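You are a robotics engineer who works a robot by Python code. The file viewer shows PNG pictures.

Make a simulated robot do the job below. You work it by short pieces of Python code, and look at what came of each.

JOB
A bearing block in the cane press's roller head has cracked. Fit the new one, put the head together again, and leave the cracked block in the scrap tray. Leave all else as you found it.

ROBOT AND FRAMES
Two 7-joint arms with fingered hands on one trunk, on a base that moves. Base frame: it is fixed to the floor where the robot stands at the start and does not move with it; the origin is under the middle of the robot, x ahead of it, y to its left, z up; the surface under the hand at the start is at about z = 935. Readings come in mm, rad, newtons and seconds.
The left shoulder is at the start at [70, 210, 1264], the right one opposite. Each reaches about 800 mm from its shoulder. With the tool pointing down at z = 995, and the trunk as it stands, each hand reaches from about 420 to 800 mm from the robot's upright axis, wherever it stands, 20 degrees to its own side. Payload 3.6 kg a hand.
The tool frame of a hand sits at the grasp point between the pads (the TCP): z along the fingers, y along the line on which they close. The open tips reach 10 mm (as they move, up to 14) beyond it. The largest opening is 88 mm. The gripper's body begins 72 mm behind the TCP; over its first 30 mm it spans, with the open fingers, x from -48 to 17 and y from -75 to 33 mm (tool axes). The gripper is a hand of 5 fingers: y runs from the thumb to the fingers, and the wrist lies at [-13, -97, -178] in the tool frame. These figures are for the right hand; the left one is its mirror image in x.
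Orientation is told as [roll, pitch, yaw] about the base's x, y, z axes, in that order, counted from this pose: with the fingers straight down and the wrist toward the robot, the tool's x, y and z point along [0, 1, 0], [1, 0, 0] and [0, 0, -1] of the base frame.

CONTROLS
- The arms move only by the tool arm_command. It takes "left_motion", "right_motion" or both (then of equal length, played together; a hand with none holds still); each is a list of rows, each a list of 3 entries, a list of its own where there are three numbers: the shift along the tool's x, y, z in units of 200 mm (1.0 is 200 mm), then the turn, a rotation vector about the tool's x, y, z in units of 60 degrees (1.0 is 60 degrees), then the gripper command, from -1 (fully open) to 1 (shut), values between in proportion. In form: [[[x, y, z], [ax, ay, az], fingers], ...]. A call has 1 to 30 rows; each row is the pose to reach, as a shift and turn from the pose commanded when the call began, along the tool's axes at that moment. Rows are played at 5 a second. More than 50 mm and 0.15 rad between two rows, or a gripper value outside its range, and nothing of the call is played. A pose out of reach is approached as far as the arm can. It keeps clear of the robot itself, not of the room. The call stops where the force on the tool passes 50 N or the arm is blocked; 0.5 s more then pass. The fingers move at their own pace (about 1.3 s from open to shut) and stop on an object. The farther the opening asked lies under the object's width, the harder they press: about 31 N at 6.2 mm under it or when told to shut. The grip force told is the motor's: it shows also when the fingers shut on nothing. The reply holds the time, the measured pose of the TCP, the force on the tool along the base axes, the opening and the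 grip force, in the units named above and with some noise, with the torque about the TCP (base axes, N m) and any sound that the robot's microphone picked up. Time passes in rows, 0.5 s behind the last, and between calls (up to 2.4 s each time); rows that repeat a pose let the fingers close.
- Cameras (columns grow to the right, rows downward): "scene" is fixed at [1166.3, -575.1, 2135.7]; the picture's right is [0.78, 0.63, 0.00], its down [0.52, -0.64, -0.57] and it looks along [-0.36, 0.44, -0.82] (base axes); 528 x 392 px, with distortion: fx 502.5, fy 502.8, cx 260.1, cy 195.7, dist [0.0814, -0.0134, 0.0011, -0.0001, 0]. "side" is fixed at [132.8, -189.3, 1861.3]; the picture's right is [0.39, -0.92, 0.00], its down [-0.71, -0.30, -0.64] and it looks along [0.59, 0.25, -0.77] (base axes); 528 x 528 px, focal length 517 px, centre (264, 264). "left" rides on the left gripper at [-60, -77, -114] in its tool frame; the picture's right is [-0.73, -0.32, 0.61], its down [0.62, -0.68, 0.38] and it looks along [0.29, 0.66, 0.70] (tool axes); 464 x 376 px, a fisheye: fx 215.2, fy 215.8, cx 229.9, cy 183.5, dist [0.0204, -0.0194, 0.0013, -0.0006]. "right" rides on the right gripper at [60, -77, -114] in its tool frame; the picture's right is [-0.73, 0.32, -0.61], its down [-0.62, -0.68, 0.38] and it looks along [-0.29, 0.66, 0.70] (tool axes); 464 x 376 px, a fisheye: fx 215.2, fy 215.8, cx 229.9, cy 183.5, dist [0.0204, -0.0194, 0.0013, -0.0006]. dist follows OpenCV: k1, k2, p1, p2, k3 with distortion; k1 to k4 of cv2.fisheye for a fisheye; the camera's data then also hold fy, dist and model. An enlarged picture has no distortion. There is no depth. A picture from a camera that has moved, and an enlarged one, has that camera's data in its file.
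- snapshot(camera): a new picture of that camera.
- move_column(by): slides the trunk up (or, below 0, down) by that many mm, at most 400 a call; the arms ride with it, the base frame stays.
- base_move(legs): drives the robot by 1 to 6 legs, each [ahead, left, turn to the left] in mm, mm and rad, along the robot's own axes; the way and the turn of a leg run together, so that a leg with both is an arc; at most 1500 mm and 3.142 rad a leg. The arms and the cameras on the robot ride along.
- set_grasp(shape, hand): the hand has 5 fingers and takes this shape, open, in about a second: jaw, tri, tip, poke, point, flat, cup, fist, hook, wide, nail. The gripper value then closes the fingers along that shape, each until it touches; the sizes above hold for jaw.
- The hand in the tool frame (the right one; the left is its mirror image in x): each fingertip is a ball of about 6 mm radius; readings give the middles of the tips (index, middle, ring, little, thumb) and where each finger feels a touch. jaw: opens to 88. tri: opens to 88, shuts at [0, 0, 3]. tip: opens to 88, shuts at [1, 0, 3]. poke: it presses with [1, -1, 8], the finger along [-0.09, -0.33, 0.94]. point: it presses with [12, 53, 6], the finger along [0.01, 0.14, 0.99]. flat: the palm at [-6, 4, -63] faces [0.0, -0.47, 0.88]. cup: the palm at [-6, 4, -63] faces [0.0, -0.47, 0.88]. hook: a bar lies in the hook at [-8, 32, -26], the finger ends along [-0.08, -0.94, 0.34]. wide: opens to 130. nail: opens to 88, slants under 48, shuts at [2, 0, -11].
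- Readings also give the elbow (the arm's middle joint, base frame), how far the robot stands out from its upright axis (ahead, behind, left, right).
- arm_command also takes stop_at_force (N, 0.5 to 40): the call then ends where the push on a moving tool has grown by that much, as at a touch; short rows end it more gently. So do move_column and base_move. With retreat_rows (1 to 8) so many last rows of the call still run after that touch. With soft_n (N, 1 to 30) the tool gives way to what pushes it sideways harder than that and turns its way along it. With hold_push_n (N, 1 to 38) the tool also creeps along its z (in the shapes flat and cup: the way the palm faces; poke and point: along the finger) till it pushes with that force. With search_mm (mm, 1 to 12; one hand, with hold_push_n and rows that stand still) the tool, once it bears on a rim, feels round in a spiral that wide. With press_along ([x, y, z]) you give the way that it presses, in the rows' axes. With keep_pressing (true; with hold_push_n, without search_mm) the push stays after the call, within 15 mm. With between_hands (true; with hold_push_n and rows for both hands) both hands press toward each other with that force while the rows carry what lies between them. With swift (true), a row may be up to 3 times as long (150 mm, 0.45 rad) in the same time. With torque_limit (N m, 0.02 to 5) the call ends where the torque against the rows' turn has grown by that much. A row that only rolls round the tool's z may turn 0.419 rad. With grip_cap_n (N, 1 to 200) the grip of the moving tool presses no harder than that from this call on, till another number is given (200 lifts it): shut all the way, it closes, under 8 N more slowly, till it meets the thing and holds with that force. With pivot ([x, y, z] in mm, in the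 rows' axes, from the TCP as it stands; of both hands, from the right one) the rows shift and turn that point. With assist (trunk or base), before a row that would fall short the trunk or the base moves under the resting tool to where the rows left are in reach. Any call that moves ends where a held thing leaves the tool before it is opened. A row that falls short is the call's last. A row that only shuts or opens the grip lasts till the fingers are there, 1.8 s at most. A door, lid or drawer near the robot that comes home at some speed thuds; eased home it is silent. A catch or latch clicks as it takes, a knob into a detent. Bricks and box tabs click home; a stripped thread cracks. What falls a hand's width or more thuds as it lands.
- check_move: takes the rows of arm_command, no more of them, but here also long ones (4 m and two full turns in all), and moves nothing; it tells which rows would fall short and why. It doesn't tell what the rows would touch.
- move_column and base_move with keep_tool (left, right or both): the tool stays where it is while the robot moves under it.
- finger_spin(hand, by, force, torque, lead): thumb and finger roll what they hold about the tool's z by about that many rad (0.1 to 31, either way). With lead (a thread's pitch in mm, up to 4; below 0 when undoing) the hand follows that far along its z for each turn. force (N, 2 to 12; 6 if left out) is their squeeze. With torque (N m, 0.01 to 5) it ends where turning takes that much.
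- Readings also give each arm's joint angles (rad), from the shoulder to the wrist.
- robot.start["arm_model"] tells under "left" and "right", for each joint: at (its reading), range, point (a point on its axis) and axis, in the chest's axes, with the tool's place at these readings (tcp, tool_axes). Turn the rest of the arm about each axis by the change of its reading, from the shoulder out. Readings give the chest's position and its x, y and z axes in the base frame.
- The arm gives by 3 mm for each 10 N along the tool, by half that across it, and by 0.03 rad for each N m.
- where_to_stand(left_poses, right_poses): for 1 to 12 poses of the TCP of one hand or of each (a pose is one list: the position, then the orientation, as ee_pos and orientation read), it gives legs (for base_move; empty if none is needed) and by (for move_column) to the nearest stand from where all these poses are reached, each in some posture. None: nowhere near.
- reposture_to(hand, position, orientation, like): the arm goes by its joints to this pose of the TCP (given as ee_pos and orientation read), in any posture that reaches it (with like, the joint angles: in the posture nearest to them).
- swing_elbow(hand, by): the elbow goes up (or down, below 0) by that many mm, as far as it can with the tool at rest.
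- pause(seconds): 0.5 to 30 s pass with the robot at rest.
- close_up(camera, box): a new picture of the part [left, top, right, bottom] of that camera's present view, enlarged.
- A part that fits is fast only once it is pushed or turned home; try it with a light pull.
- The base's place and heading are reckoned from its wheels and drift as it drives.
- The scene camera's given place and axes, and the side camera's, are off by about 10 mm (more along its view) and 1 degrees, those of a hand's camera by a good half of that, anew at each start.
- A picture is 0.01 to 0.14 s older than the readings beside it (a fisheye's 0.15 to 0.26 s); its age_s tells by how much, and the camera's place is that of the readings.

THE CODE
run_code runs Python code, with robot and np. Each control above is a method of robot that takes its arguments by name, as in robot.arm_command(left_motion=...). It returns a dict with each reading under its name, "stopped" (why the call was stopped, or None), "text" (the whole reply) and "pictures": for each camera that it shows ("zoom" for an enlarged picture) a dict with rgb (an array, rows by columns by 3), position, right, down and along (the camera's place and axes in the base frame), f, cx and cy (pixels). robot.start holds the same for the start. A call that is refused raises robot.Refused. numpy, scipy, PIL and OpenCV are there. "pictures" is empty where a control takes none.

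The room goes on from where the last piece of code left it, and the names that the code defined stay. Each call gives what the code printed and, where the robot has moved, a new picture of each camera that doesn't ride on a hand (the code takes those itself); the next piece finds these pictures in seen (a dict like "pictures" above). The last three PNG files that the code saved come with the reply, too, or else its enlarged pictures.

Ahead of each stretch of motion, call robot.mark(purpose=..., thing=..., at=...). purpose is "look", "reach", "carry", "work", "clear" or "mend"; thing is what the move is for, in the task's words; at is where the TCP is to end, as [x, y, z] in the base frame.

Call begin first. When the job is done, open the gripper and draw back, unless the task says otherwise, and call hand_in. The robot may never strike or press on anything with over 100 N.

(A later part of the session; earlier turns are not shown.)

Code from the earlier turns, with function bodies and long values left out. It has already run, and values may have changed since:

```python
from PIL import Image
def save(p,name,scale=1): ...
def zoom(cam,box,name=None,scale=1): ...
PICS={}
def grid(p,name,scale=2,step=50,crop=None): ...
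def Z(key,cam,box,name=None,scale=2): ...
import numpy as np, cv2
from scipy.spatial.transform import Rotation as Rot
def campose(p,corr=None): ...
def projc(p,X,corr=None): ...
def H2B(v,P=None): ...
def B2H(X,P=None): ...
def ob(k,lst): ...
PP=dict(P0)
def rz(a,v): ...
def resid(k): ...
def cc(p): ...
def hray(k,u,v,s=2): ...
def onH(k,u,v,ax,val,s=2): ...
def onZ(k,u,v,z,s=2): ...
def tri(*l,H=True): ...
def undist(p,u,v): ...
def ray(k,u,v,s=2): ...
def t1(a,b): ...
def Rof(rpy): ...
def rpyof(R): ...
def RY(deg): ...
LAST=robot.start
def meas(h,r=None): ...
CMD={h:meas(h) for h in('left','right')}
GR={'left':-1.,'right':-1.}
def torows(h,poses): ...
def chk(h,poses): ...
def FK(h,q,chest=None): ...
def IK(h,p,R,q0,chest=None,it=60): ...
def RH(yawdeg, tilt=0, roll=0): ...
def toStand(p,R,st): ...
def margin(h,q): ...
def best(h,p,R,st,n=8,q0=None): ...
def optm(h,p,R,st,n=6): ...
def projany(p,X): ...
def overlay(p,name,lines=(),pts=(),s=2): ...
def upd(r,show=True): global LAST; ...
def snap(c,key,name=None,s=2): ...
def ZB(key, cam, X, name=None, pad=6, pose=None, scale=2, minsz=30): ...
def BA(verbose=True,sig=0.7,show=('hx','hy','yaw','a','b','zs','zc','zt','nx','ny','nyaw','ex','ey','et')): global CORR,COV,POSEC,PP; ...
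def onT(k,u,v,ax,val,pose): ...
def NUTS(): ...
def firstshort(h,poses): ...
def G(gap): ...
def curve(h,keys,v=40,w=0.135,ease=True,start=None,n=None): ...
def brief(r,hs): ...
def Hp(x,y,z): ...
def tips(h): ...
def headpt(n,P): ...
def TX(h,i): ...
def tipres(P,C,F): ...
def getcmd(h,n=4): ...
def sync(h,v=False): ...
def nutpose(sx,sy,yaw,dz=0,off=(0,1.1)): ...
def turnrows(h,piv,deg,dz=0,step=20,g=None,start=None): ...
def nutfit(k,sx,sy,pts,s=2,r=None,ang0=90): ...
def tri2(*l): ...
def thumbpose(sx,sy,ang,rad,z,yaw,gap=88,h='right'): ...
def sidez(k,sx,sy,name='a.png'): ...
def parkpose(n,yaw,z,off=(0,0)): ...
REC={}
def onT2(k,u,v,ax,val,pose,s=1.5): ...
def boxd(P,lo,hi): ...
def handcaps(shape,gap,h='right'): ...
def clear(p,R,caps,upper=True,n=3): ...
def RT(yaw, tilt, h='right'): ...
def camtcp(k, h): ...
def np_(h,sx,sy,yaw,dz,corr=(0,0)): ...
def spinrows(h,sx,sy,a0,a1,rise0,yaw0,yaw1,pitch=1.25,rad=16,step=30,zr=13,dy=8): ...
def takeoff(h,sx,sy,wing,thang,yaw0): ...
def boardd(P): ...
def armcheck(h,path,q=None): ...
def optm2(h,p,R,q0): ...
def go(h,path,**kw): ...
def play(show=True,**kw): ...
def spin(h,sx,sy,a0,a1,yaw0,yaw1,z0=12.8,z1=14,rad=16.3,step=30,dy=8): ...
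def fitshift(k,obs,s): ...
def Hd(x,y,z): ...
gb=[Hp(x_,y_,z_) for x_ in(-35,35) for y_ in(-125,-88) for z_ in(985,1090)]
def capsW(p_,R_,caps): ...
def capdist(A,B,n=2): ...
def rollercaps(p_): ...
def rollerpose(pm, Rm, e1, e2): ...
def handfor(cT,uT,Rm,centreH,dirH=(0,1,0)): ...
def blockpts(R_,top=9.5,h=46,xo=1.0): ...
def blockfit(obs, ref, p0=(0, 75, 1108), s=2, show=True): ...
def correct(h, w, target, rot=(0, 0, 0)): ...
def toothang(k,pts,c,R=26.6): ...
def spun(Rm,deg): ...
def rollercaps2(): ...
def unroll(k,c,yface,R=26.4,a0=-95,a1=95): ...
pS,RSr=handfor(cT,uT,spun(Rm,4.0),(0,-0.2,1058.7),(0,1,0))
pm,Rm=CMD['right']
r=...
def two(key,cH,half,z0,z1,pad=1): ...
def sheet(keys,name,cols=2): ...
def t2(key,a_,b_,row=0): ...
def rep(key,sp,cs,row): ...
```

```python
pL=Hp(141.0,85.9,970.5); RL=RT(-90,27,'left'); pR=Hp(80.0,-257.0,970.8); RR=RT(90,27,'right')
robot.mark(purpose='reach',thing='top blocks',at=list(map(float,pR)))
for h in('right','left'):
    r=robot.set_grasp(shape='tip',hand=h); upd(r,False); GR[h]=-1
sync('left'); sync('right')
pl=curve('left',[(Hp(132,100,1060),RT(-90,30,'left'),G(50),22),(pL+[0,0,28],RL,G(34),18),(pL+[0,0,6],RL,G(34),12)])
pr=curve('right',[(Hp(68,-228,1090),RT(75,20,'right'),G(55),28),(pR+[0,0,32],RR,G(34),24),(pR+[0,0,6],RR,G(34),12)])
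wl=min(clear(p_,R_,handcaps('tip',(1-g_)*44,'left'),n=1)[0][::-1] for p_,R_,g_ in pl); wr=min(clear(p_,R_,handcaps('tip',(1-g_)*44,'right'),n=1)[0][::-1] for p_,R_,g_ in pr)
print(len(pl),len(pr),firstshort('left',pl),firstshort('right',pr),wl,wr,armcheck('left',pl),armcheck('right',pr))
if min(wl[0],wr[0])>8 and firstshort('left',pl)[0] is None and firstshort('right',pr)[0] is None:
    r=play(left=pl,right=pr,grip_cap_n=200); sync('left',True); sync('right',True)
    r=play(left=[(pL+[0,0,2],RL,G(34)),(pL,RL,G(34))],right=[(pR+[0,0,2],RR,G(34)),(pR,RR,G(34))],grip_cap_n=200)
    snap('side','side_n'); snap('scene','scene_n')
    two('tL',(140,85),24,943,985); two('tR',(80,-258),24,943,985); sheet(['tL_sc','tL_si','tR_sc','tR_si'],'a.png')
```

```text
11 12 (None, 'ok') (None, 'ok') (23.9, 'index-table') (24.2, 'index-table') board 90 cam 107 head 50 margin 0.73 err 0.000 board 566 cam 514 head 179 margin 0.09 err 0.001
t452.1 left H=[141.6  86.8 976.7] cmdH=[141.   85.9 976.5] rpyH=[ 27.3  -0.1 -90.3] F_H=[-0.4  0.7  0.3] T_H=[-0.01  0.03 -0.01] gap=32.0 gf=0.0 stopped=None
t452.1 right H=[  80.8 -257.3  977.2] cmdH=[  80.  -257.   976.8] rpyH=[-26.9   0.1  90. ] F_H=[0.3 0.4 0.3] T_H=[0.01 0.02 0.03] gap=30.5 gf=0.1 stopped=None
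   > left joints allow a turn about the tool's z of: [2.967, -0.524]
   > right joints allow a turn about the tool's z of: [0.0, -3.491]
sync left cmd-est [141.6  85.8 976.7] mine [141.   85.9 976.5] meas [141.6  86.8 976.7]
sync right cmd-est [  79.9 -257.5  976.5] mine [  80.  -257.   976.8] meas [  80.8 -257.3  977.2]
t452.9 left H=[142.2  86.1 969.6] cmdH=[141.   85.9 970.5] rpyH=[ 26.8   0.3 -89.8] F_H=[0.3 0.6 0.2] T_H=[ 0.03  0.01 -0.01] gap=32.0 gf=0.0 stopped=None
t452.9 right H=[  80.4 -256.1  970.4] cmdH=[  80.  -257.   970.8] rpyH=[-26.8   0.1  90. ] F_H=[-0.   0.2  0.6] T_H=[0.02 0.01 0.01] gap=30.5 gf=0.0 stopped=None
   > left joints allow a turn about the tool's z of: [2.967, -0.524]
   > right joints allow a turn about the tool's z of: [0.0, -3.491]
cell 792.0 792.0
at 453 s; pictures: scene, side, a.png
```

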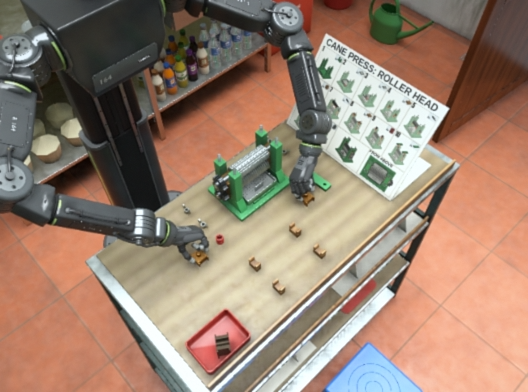

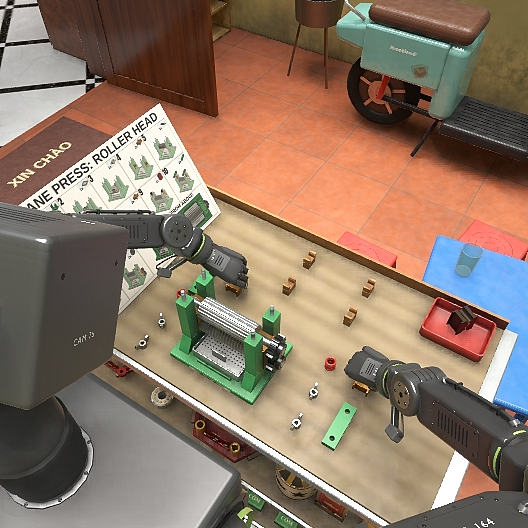

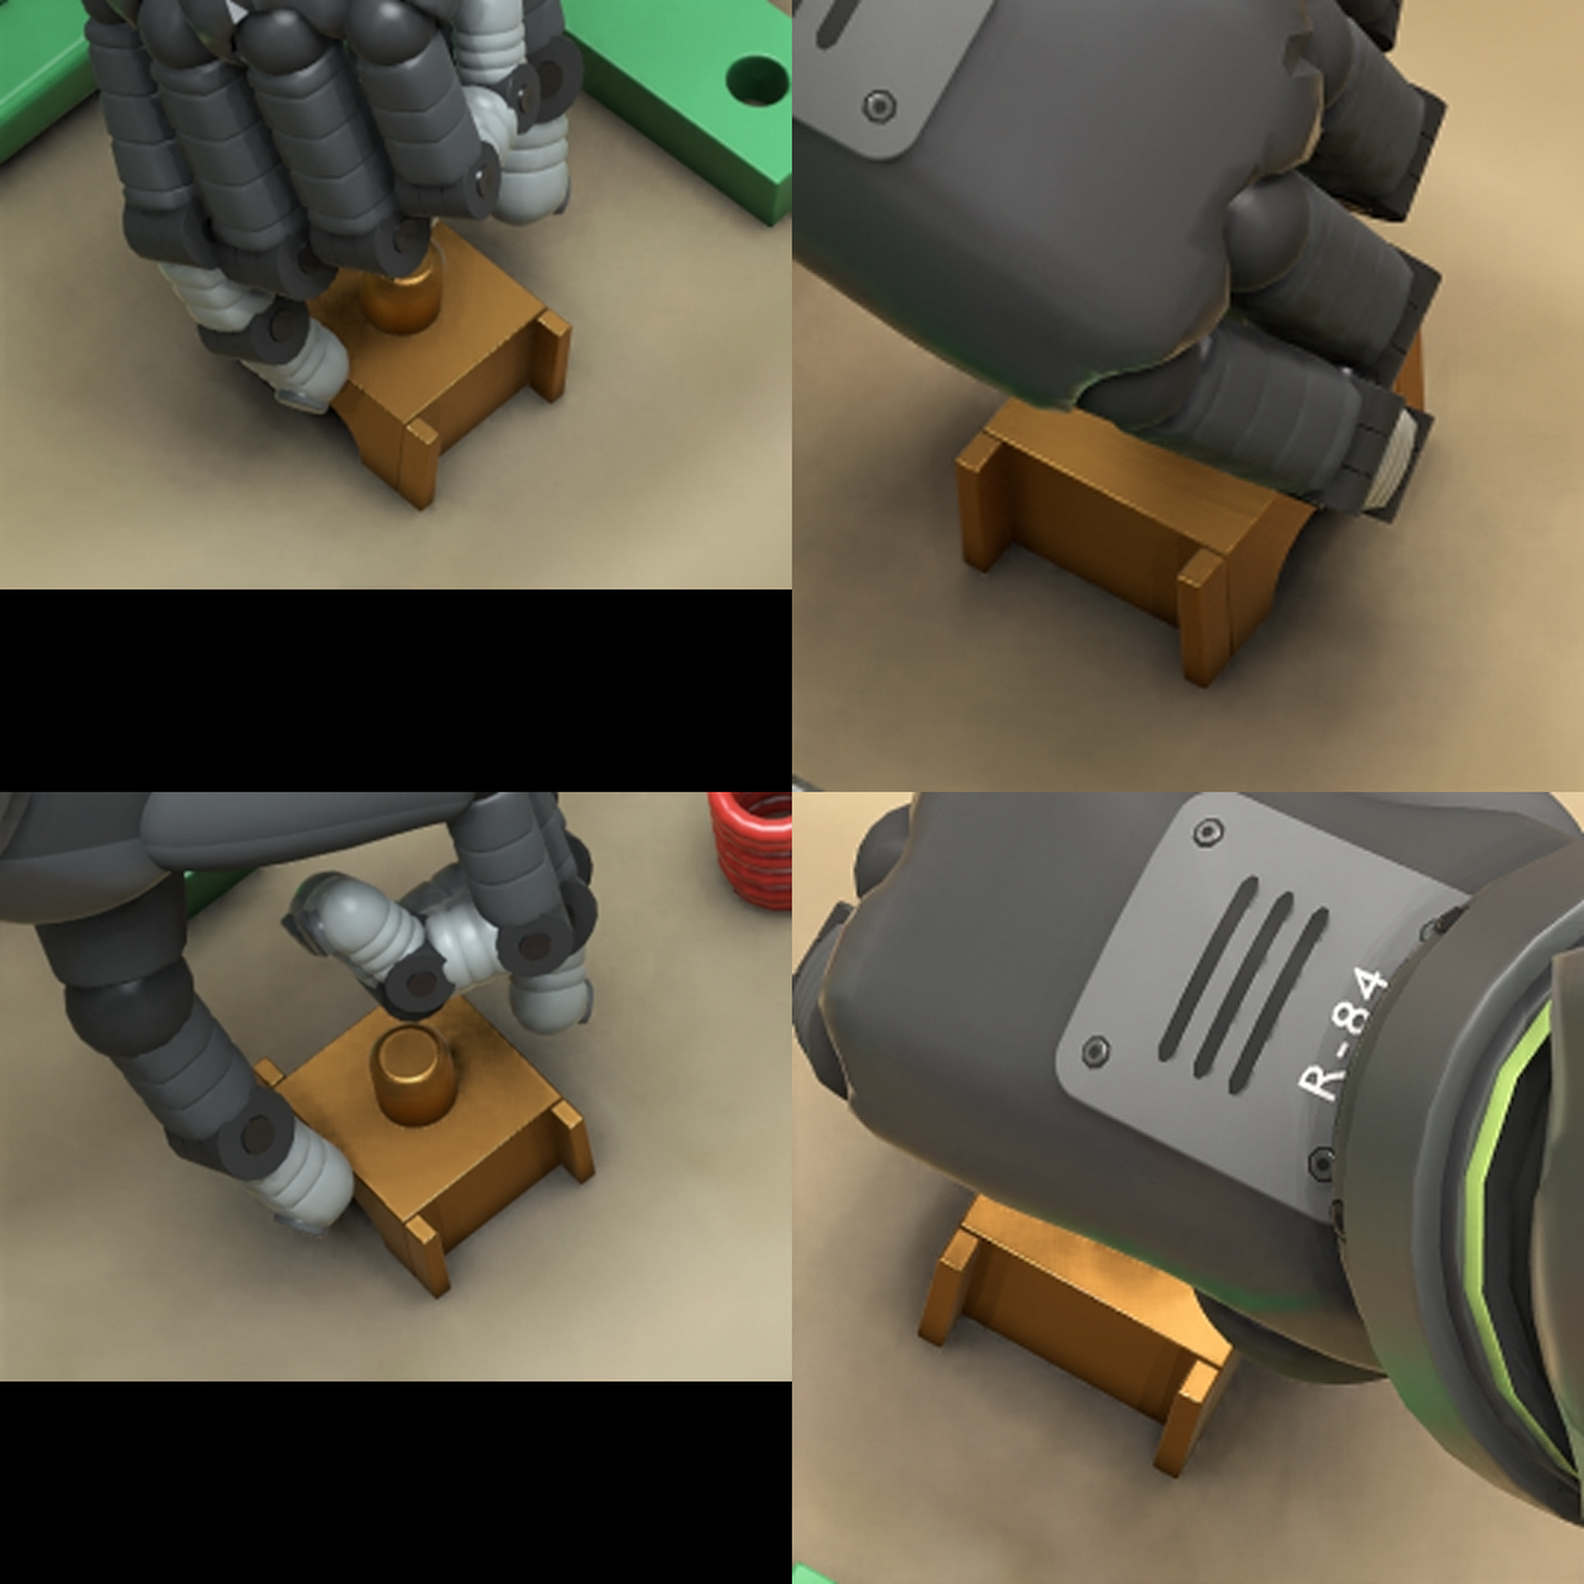

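```python
for k,pts,row in (('tL_sc',[(318,375),(532,192)],0),('tR_sc',[(322,1192),(549,1000)],1)):
    for z_ in (967,969,971): print(k,z_,[onH(k,u,v-792*row,'z',z_,1.5).round(1) for u,v in pts])
for h in('left','right'):
    p_,R_=meas(h); Tt=np.array(LAST[h+'_fingertips'])[[0,4]]; print(h,B2H(p_+Tt@R_.T).round(1))
ZB('cR','right',[Hp(80+x_,-256+y_,z_) for x_ in(-22,22) for y_ in(-30,30) for z_ in(950,985)],'a.png',pad=1)
ZB('cL','left',[Hp(141+x_,86+y_,z_) for x_ in(-22,22) for y_ in(-30,30) for z_ in(950,985)],'b.png',pad=1)
```

```text
tL_sc 967 [array([145.4,  65.2, 967. ]), array([144.1, 112.7, 967. ])]
tL_sc 969 [array([146.3,  64.1, 969. ]), array([145. , 111.5, 969. ])]
tL_sc 971 [array([147.3,  63.1, 971. ]), array([145.9, 110.4, 971. ])]
tR_sc 967 [array([  87.6, -278. ,  967. ]), array([  85.7, -232.3,  967. ])]
tR_sc 969 [array([  88.7, -278.5,  969. ]), array([  86.7, -232.9,  969. ])]
tR_sc 971 [array([  89.7, -279. ,  971. ]), array([  87.7, -233.5,  971. ])]
left [[143.6  63.  965.7]
 [143.2 110.5 967. ]]
right [[  81.7 -233.2  967.3]
 [  81.5 -279.4  967.9]]
at 453 s; pictures: a.png, b.png
```

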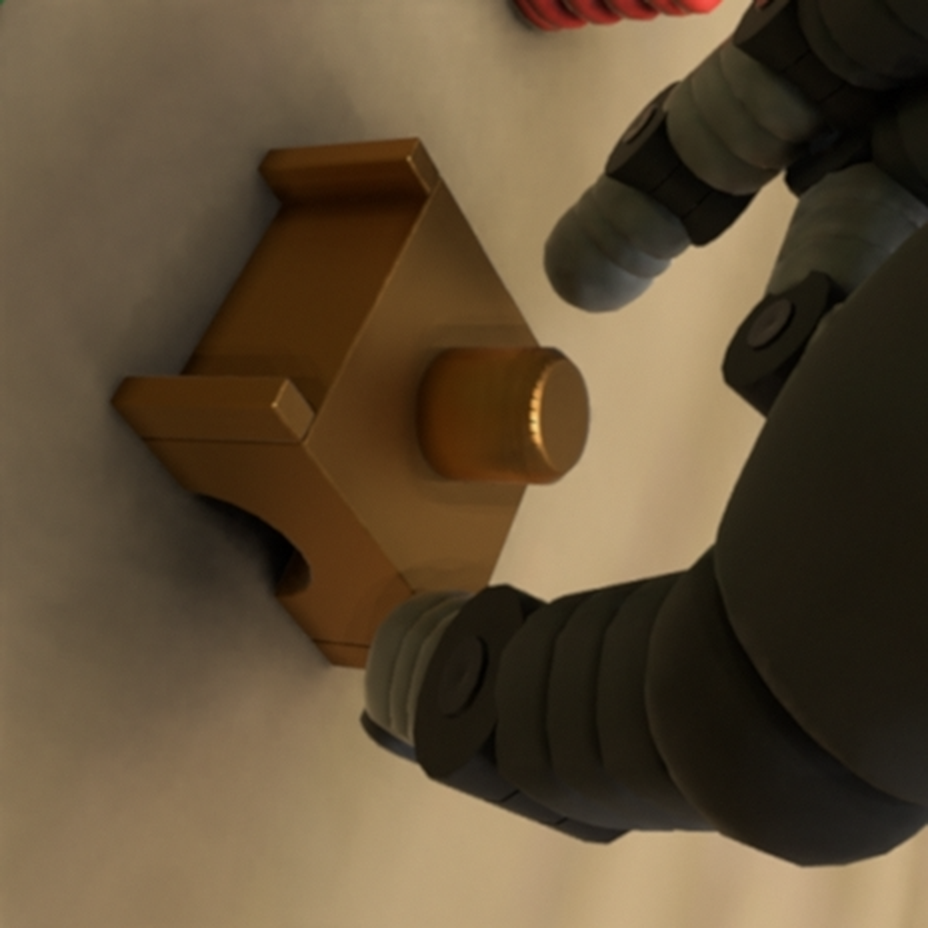

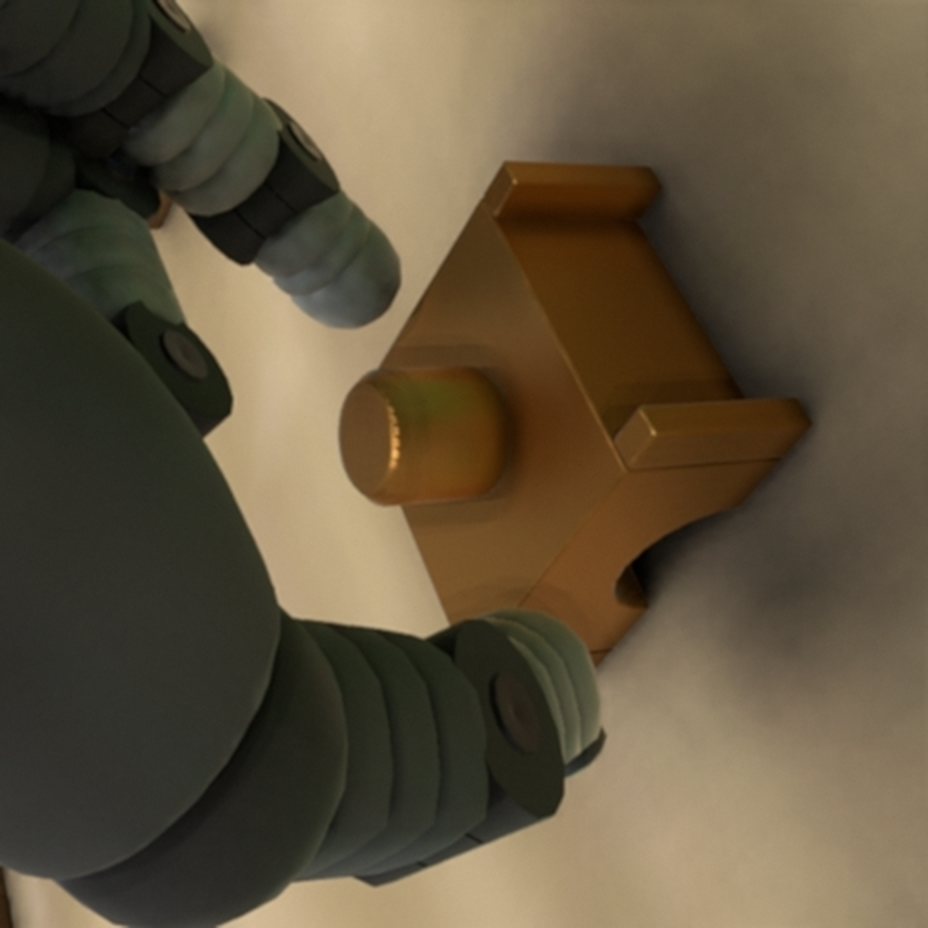

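```python
iR=tri2(('tR_sc',549,1000-792,1.5),('cR',597,258,2)); sR2=tri2(('tR_sc',411,1052-792,1.5),('cR',562,416,2)); print(iR,sR2,(iR[0]-sR2[0]).round(1))
iL=tri2(('tL_sc',316,372,1.5),('cL',347,276,2)); sL2=tri2(('tL_sc',405,253,1.5),('cL',369,436,2)); print(iL,sL2,(iL[0]-sL2[0]).round(1))
```

```text
(array([  84.26, -231.4 ,  964.53]), [0.26, 0.26]) (array([  80.21, -254.45,  970.59]), [0.24, 0.24]) [ 4.1 23.  -6.1]
(array([143.67,  66.45, 964.74]), [0.24, 0.24]) (array([140.89,  87.92, 971.71]), [0.15, 0.15]) [  2.8 -21.5  -7. ]
at 453 s; pictures: none, as the robot has not moved
```

```python
r=play(left=[(pL,RL,G(0))]*3,right=[(pR,RR,G(0))]*3,grip_cap_n=12)
if min(r['left_gripper_force'],r['right_gripper_force'])>8:
    robot.mark(purpose='carry',thing='top blocks',at=list(map(float,Hp(0,-76,1088))))
    r=play(left=[(pL+[0,0,dz],RL,G(0)) for dz in (3,10,18)],right=[(pR+[0,0,dz],RR,G(0)) for dz in (3,10,18)],grip_cap_n=12)
tips('left'); tips('right')
snap('side','side_n'); snap('scene','scene_n')
two('tL',(140,85),24,958,998); two('tR',(80,-258),24,958,998); sheet(['tL_sc','tL_si','tR_sc','tR_si'],'a.png')
```

```text
t454.9 left H=[141.9  86.  970. ] cmdH=[141.2  87.6 970.6] rpyH=[ 26.8   0.3 -89.8] F_H=[-0.5 -0.2 -0.2] T_H=[ 0.04 -0.03  0.05] gap=16.5 gf=11.5 stopped=stopped in row 3 (right hand): the held thing left the tool; the commanded pose is now the measured one
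t454.9 right H=[  80.1 -256.4  970.4] cmdH=[  79.9 -256.6  970.7] rpyH=[-26.8   0.1  90. ] F_H=[ 0.3  0.5 -0.6] T_H=[-0.03  0.02 -0.01] gap=0.0 gf=8.0 stopped=stopped in row 3 (right hand): the held thing left the tool; the commanded pose is now the measured one
   > left_mean force: [0.21, 0.33, 1.06]
   > left_touch: [[0.3, 19.4, 8.9], -, -, -, [-1.0, -13.1, 10.4]]
   > right_mean force: [0.16, 0.02, 1.06]
   > left joints allow a turn about the tool's z of: [2.967, -0.524]
   > right joints allow a turn about the tool's z of: [0.0, 0.0]
   > stopped in row 3 (right hand): the held thing left the tool; the commanded pose is now the measured one
left [[-0.6, 17.9, 2.7], [6.7, -2.9, -44.9], [21.3, -5.3, -50.8], [30.1, -6.9, -56.1], [1.3, -10.8, 2.4]] q [1.066, 0.824, -1.55, 1.302, 2.007, -0.543, -1.684]
right [[0.9, 4.8, 4.1], [-6.9, -3.3, -40.0], [-21.4, -5.6, -46.8], [-29.2, -6.7, -51.7], [-0.2, -6.1, 3.5]] q [1.37, 0.77, -2.075, 1.635, 1.567, -0.173, -0.962]
cell 792.0 792.0
at 455 s; pictures: scene, side, a.png
```

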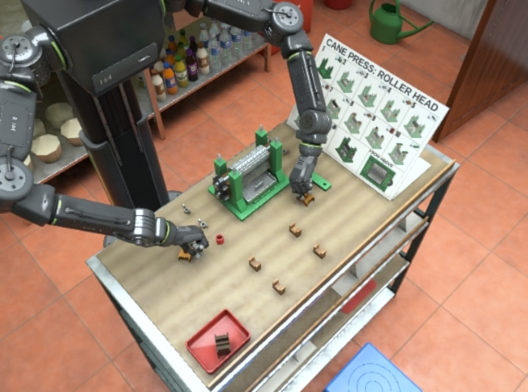

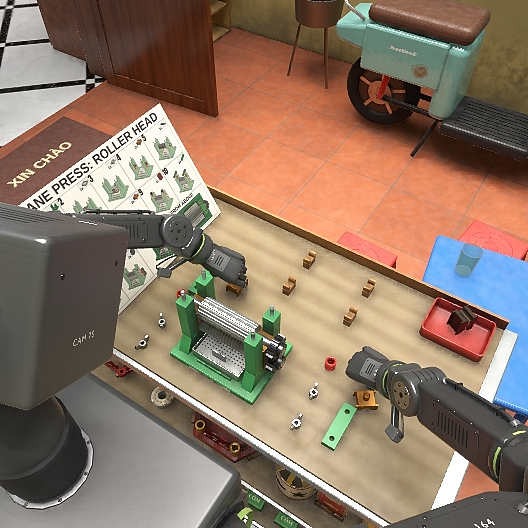

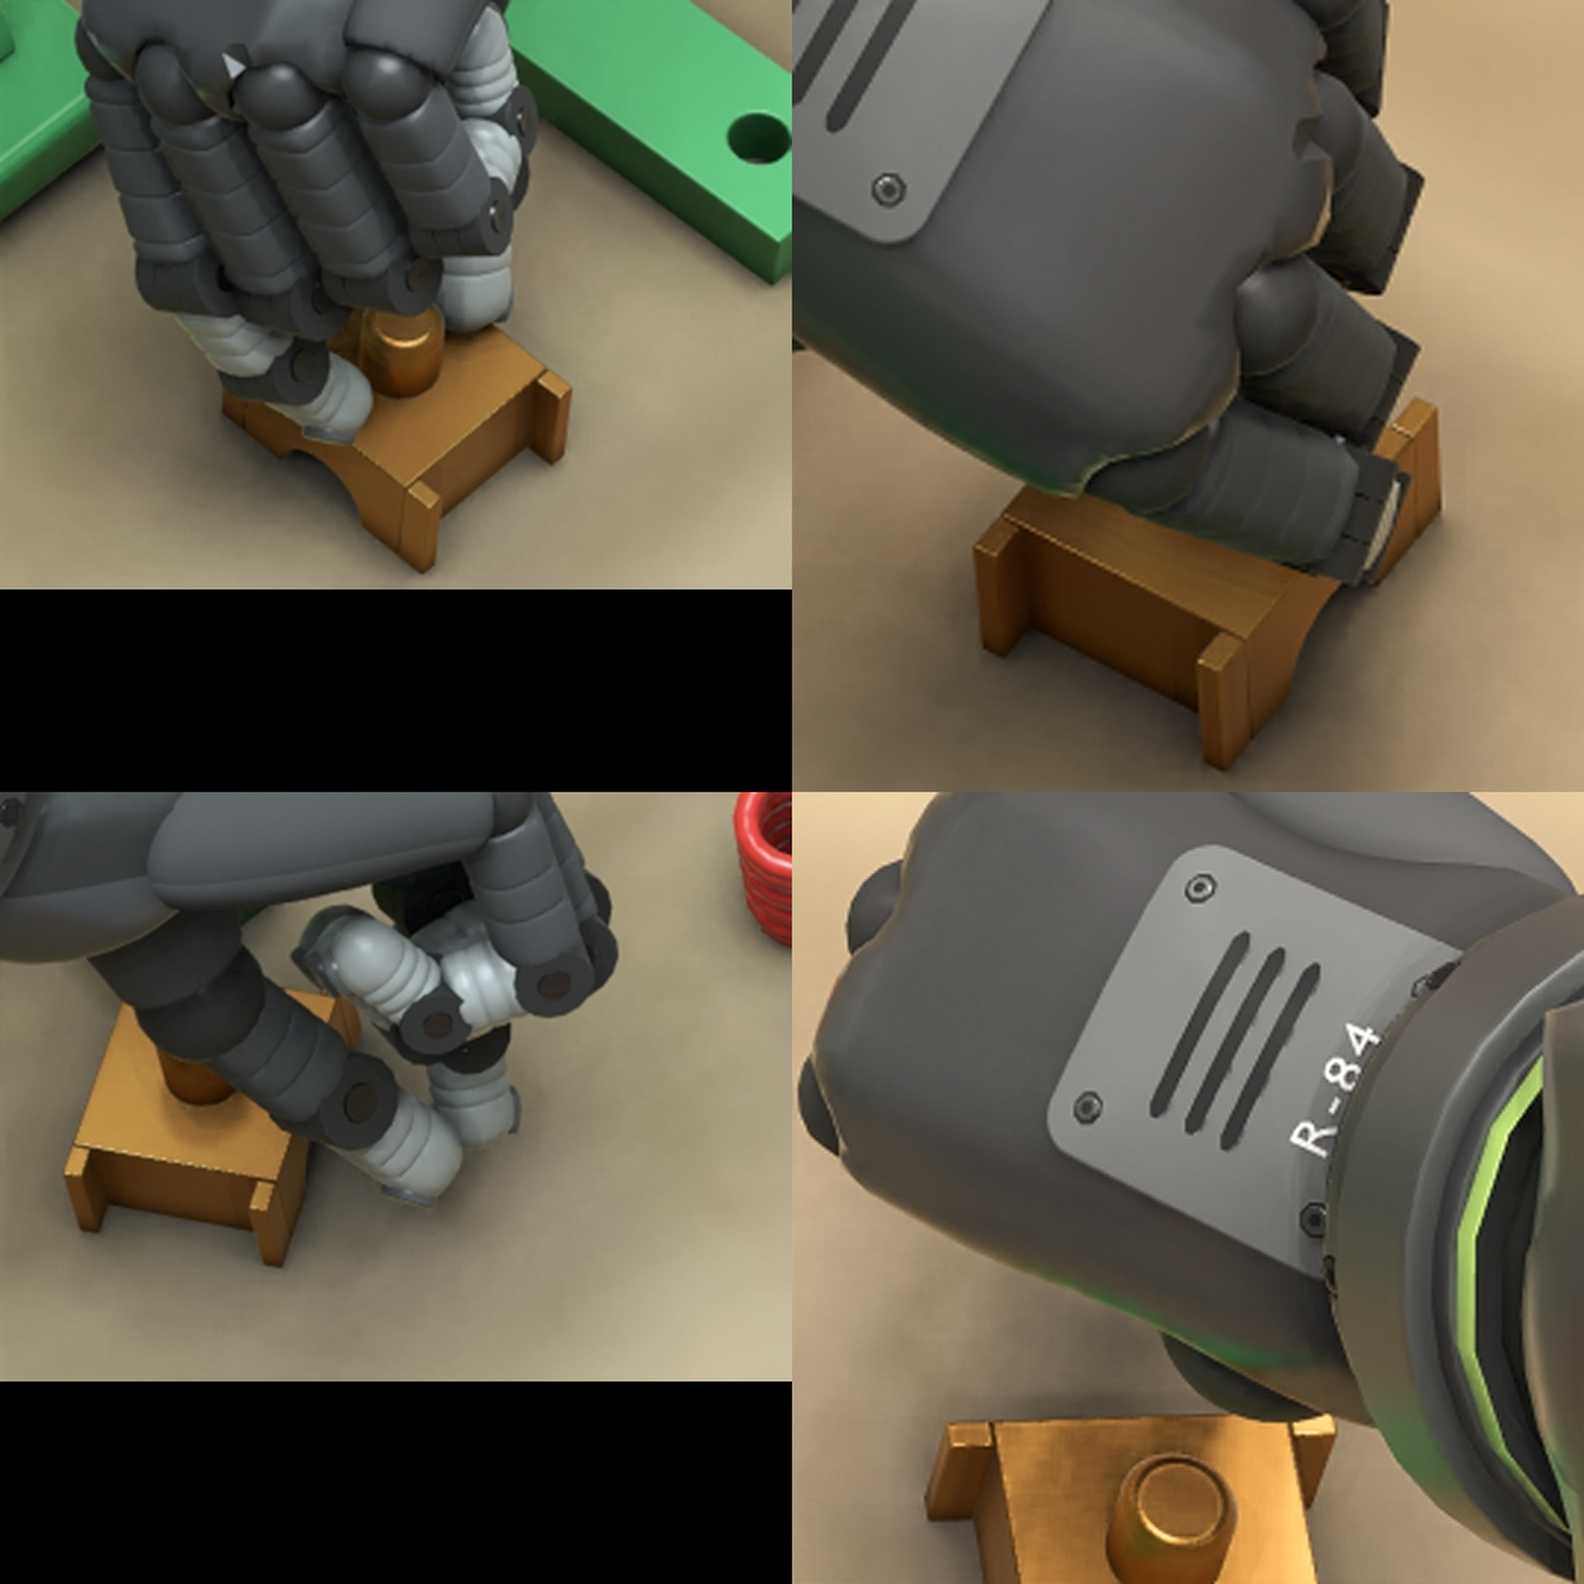

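```python
sync('left',True); sync('right',True)
pl0,Rl0=CMD['left']; pr0,Rr0=CMD['right']
robot.mark(purpose='mend',thing='top blocks',at=list(map(float,Hp(60,-262,1010))))
pl=[(pl0+[0,0,dz],Rl0,G(50)) for dz in (2,4,8)]; pr=[(pr0+[0,0,dz],Rr0,1.0) for dz in (4,10,18)]
pl+=curve('left',[(Hp(141,86,1008),RT(-90,16,'left'),G(50),12)],start=pl[-1],ease=False)
pr+=curve('right',[(Hp(74,-258,1015),RT(85,16,'right'),G(40),12)],start=pr[-1],ease=False)
r=play(left=pl,right=pr,grip_cap_n=200)
snap('side','side_n'); snap('scene','scene_n')
two('tL',(140,85),24,943,975); two('tR',(50,-272),30,943,975); sheet(['tL_sc','tL_si','tR_sc','tR_si'],'a.png')
ZB('cR','right',[Hp(50+x_,-272+y_,z_) for x_ in(-35,35) for y_ in(-35,35) for z_ in(943,975)],'b.png',pad=1)
```

```text
sync left cmd-est [141.2  87.6 970.6] mine [141.2  87.6 970.6] meas [141.9  86.  970. ]
sync right cmd-est [  79.9 -256.6  970.7] mine [  79.9 -256.6  970.7] meas [  80.1 -256.4  970.4]
t456.8 left H=[ 141.    84.9 1009.2] cmdH=[ 141.   86. 1008.] rpyH=[ 16.2  -0.1 -89.8] F_H=[ 0.1 -0.1  0.6] T_H=[-0.01 -0.02  0.01] gap=49.9 gf=0.0 stopped=None
t456.8 right H=[  75.4 -258.5 1015.2] cmdH=[  74. -258. 1015.] rpyH=[-16.1  -0.3  85. ] F_H=[0.8 0.4 0.2] T_H=[-0.01 -0.01  0.  ] gap=35.7 gf=0.1 stopped=None
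   > left joints allow a turn about the tool's z of: [1.92, -0.524]
   > right joints allow a turn about the tool's z of: [0.0, -2.967]
cell 792.0 792.0
at 457 s; pictures: scene, side, a.png, b.png
```

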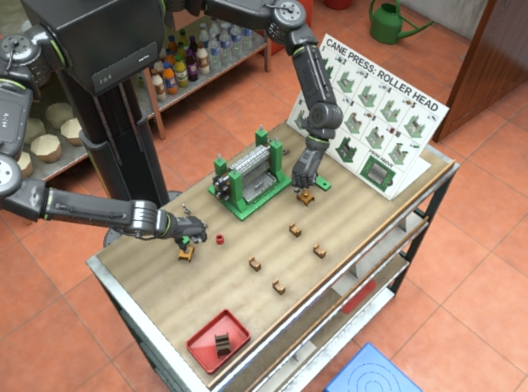

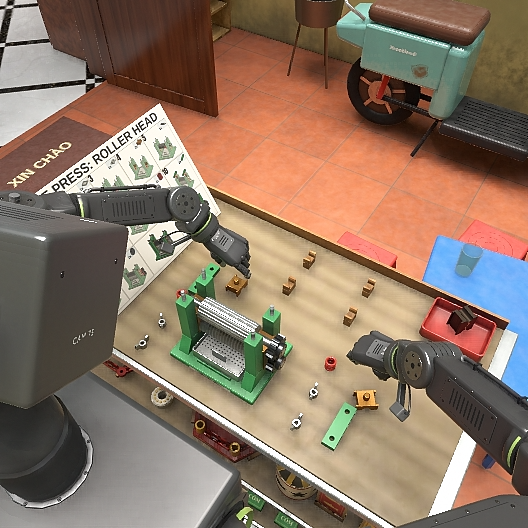

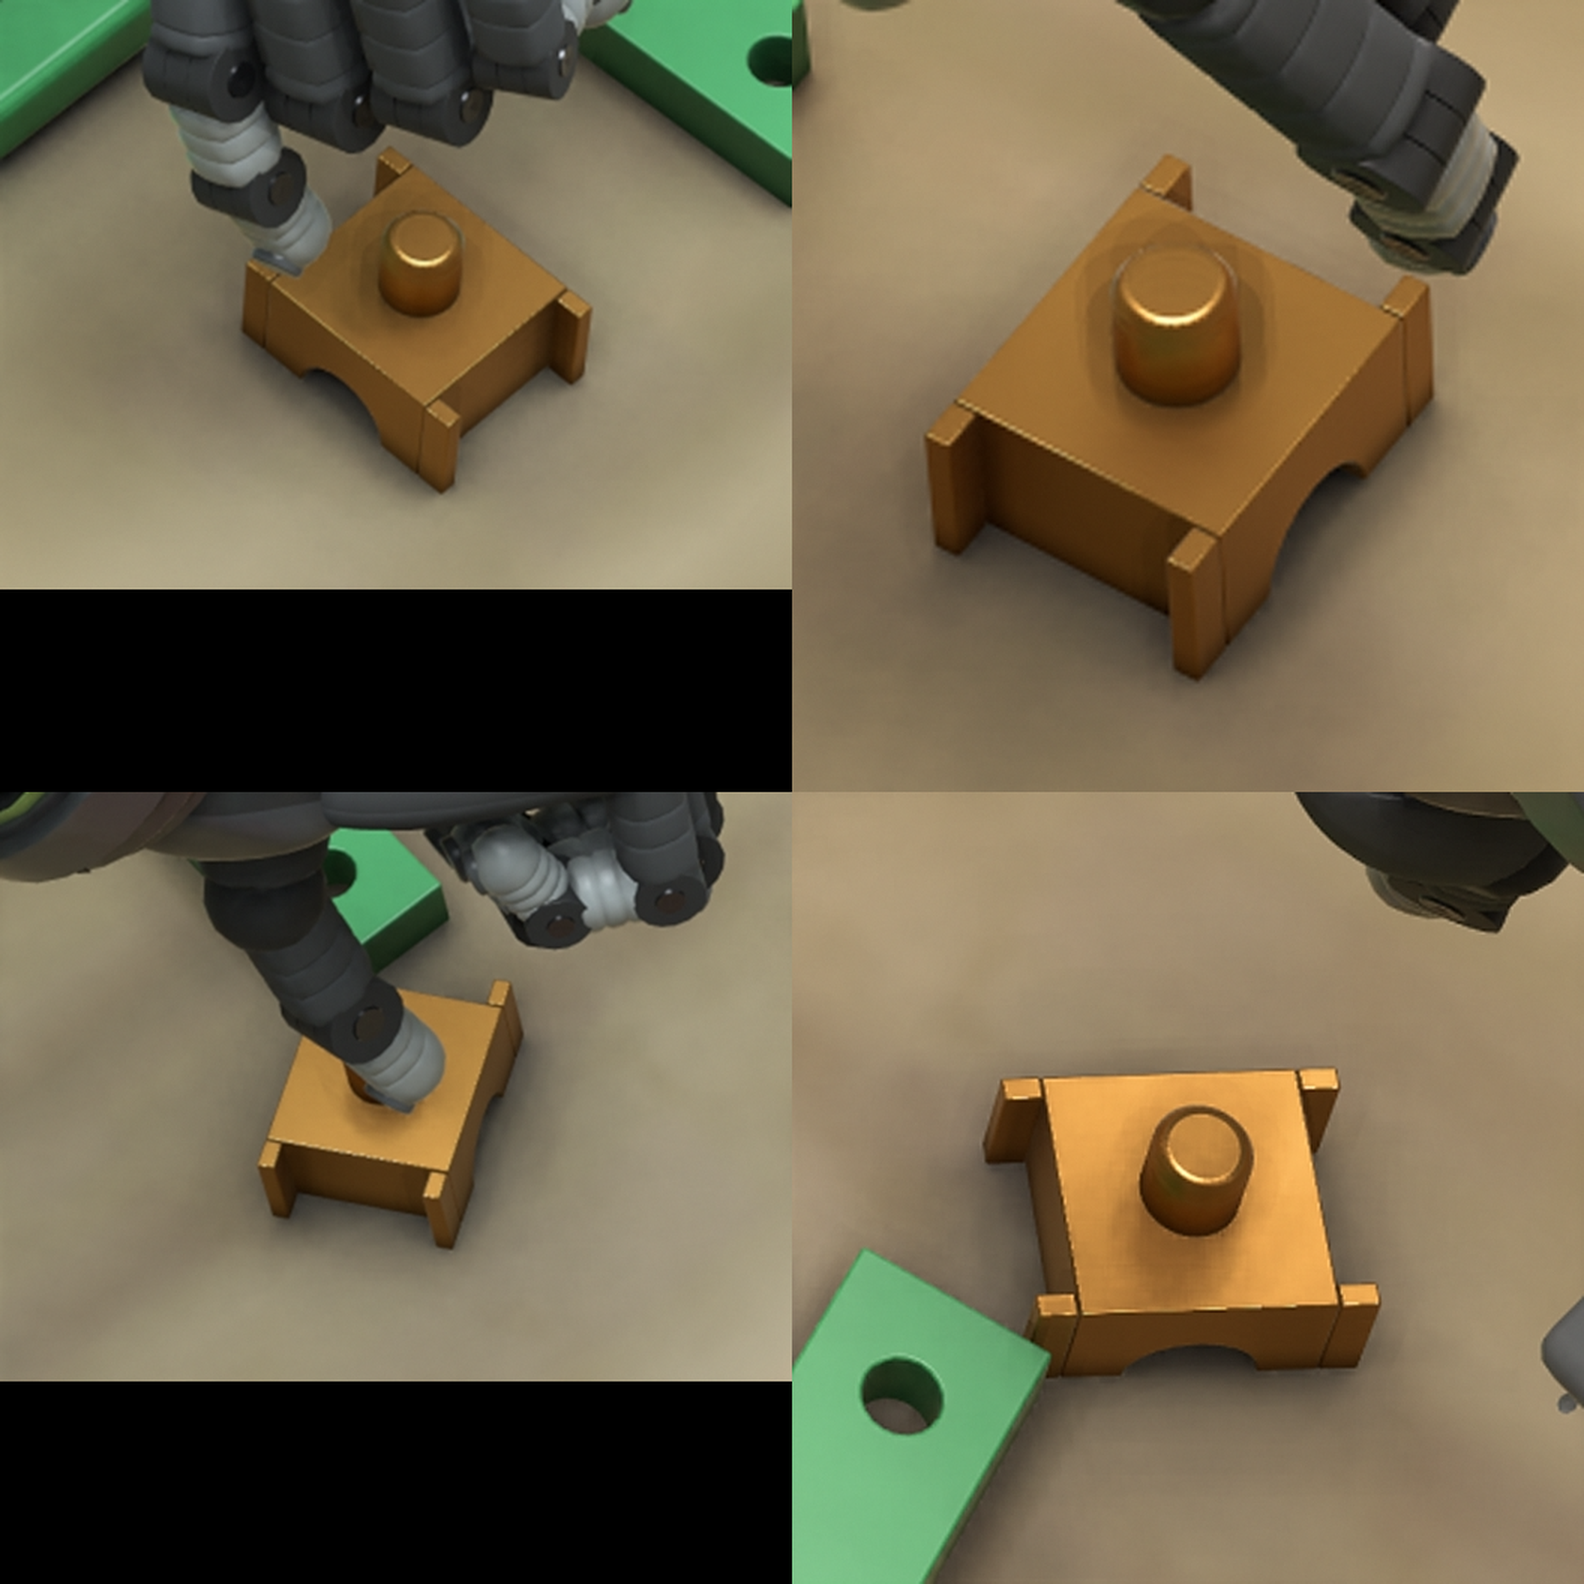

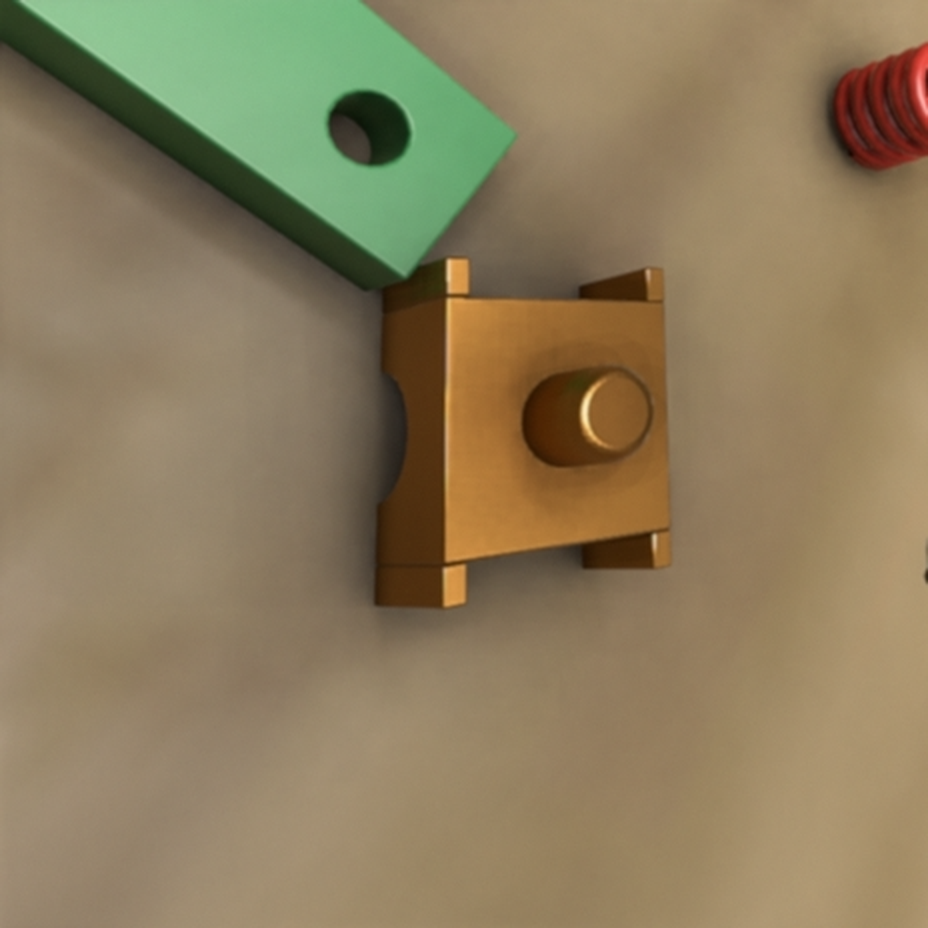

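```python
Pc=np.array([onH('tR_si',u-792,v-792,'z',960.8,1.5) for u,v in ((1003,1081),(1337,1069),(1379,1305),(1038,1317))]); print(Pc.round(1),Pc.mean(0).round(2))
d_=Pc[0]-Pc[3]+Pc[1]-Pc[2]; d2=Pc[1]-Pc[0]+Pc[2]-Pc[3]; yR=(np.degrees(np.arctan2(d_[1],d_[0]))+np.degrees(np.arctan2(d2[1],d2[0]))+90)/2
print(np.degrees(np.arctan2(d_[1],d_[0])),np.degrees(np.arctan2(d2[1],d2[0])),yR)
print(tri2(('tR_sc',510,982-792,1.5),('tR_si',1003-792,1081-792,1.5)),tri2(('tR_sc',441,1199-792,1.5),('tR_si',1337-792,1069-792,1.5)))
print('cap corners',onH('tR_si',1051-792,1355-792,'z',954,1.5).round(1),onH('tR_si',865-792,1248-792,'z',954,1.5).round(1))
cB=Pc.mean(0)[:2]; uy=np.array([np.cos(np.radians(yR)),np.sin(np.radians(yR))])
for g_ in (31,44,48): print('thumb at gap',g_,(cB-uy*(g_/2+6)).round(1))
for tl in (8,10,13):
    print(tl,clear(Hp(-1,-75.8,1096),RT(90,tl,'right'),handcaps('tri',28,'right'),n=5),clear(Hp(-1,75.8,1093),RT(-90,tl,'left'),handcaps('tri',28,'left'),n=4))
```

```text
[[  49.3 -247.2  960.8]
 [  73.3 -281.3  960.8]
 [  47.5 -298.9  960.8]
 [  23.7 -264.7  960.8]] [  48.45 -273.04  960.8 ]
34.28093202588279 -54.99856214425313 34.64118494081483
(array([  49.52, -247.1 ,  960.51]), [0.09, 0.09]) (array([  73.62, -281.05,  960.26]), [0.24, 0.24])
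cap corners [  23.4 -267.6  954. ] [  23.6 -242.2  954. ]
thumb at gap 31 [  30.8 -285.3]
thumb at gap 44 [  25.4 -289. ]
thumb at gap 48 [  23.8 -290.1]
8 [('little-stud', -1.1), ('thumb-gear', 1.7), ('ring-stud', 2.7), ('index-roller', 4.1), ('mid-post', 5.6)] [('little-stud', -3.9), ('index-roller', 1.2), ('ring-stud', 2.5), ('mid-roller', 3.4)]
10 [('little-stud', 0.2), ('thumb-gear', 1.7), ('ring-stud', 3.8), ('index-roller', 3.8), ('mid-post', 5.5)] [('little-stud', -2.5), ('index-roller', 0.9), ('ring-stud', 3.6), ('mid-roller', 3.7)]
13 [('thumb-gear', 1.7), ('little-stud', 2.2), ('index-roller', 3.5), ('mid-post', 5.5), ('ring-stud', 5.5)] [('little-stud', -0.4), ('index-roller', 0.6), ('mid-roller', 4.1), ('ring-stud', 5.2)]
at 457 s; pictures: none, as the robot has not moved
```

```python
RR=RT(yR,13,'right'); RL=RT(-90.2,13,'left')
fR=np.array([np.sin(np.radians(yR)),-np.cos(np.radians(yR))])
pR=Hp(*(cB+[-1.3,-0.8]-1.0*fR),958.6); pL=Hp(141.9-1.0,86.8-0.8,958.6)
robot.mark(purpose='reach',thing='top blocks',at=list(map(float,pR)))
for h in('right','left'):
    r=robot.set_grasp(shape='tri',hand=h); upd(r,False); GR[h]=-1
sync('left'); sync('right')
pr=curve('right',[(pR+[0,0,36],RR,G(50),14),(pR,RR,G(48),12)])
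pl=curve('left',[(pL+[0,0,34],RL,G(50),5),(pL,RL,G(48),12)])
wl=min(clear(p_,R_,handcaps('tri',(1-g_)*44,'left'),n=1)[0][::-1] for p_,R_,g_ in pl); wr=min(clear(p_,R_,handcaps('tri',(1-g_)*44,'right'),n=1)[0][::-1] for p_,R_,g_ in pr)
print(len(pl),len(pr),firstshort('left',pl),firstshort('right',pr),wl,wr,armcheck('left',pl),armcheck('right',pr))
if min(wl[0],wr[0])>2 and firstshort('left',pl)[0] is None and firstshort('right',pr)[0] is None:
    r=play(left=pl,right=pr,grip_cap_n=200); sync('left',True); sync('right',True)
    snap('side','side_n'); snap('scene','scene_n')
    two('tL',(141,86),26,943,975); two('tR',cB,26,943,975); sheet(['tL_sc','tL_si','tR_sc','tR_si'],'a.png')
    ZB('cR','right',[Hp(cB[0]+x_,cB[1]+y_,z_) for x_ in(-30,30) for y_ in(-30,30) for z_ in(943,975)],'b.png',pad=1)
    ZB('cL','left',[Hp(141+x_,86+y_,z_) for x_ in(-24,24) for y_ in(-35,35) for z_ in(943,975)],'c.png',pad=1)
```

```text
7 15 (None, 'ok') (None, 'ok') (4.1, 'index-table') (4.1, 'index-table') board 107 cam 111 head 63 margin 0.56 err 0.001 board 549 cam 498 head 140 margin 0.52 err 0.001
t462.8 left H=[140.9  85.9 959.8] cmdH=[140.9  86.  958.6] rpyH=[ 12.9   0.3 -90.3] F_H=[-0.5  0.5  0.5] T_H=[ 0.03 -0.02 -0.01] gap=48.2 gf=0.2 stopped=None
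t462.8 right H=[  45.8 -272.8  960.2] cmdH=[  46.6 -273.   958.6] rpyH=[-13.1   0.2  34.4] F_H=[-0.4  0.6  0.6] T_H=[0.03 0.   0.  ] gap=49.6 gf=0.0 stopped=None
   > left joints allow a turn about the tool's z of: [0.873, -0.524]
   > right joints allow a turn about the tool's z of: [0.698, -0.698]
sync left cmd-est [140.9  86.3 958.5] mine [140.9  86.  958.6] meas [140.9  85.9 959.8]
sync right cmd-est [  46.4 -273.4  959. ] mine [  46.6 -273.   958.6] meas [  45.8 -272.8  960.2]
cell 792.0 792.0
at 463 s; pictures: scene, side, a.png, b.png, c.png
```

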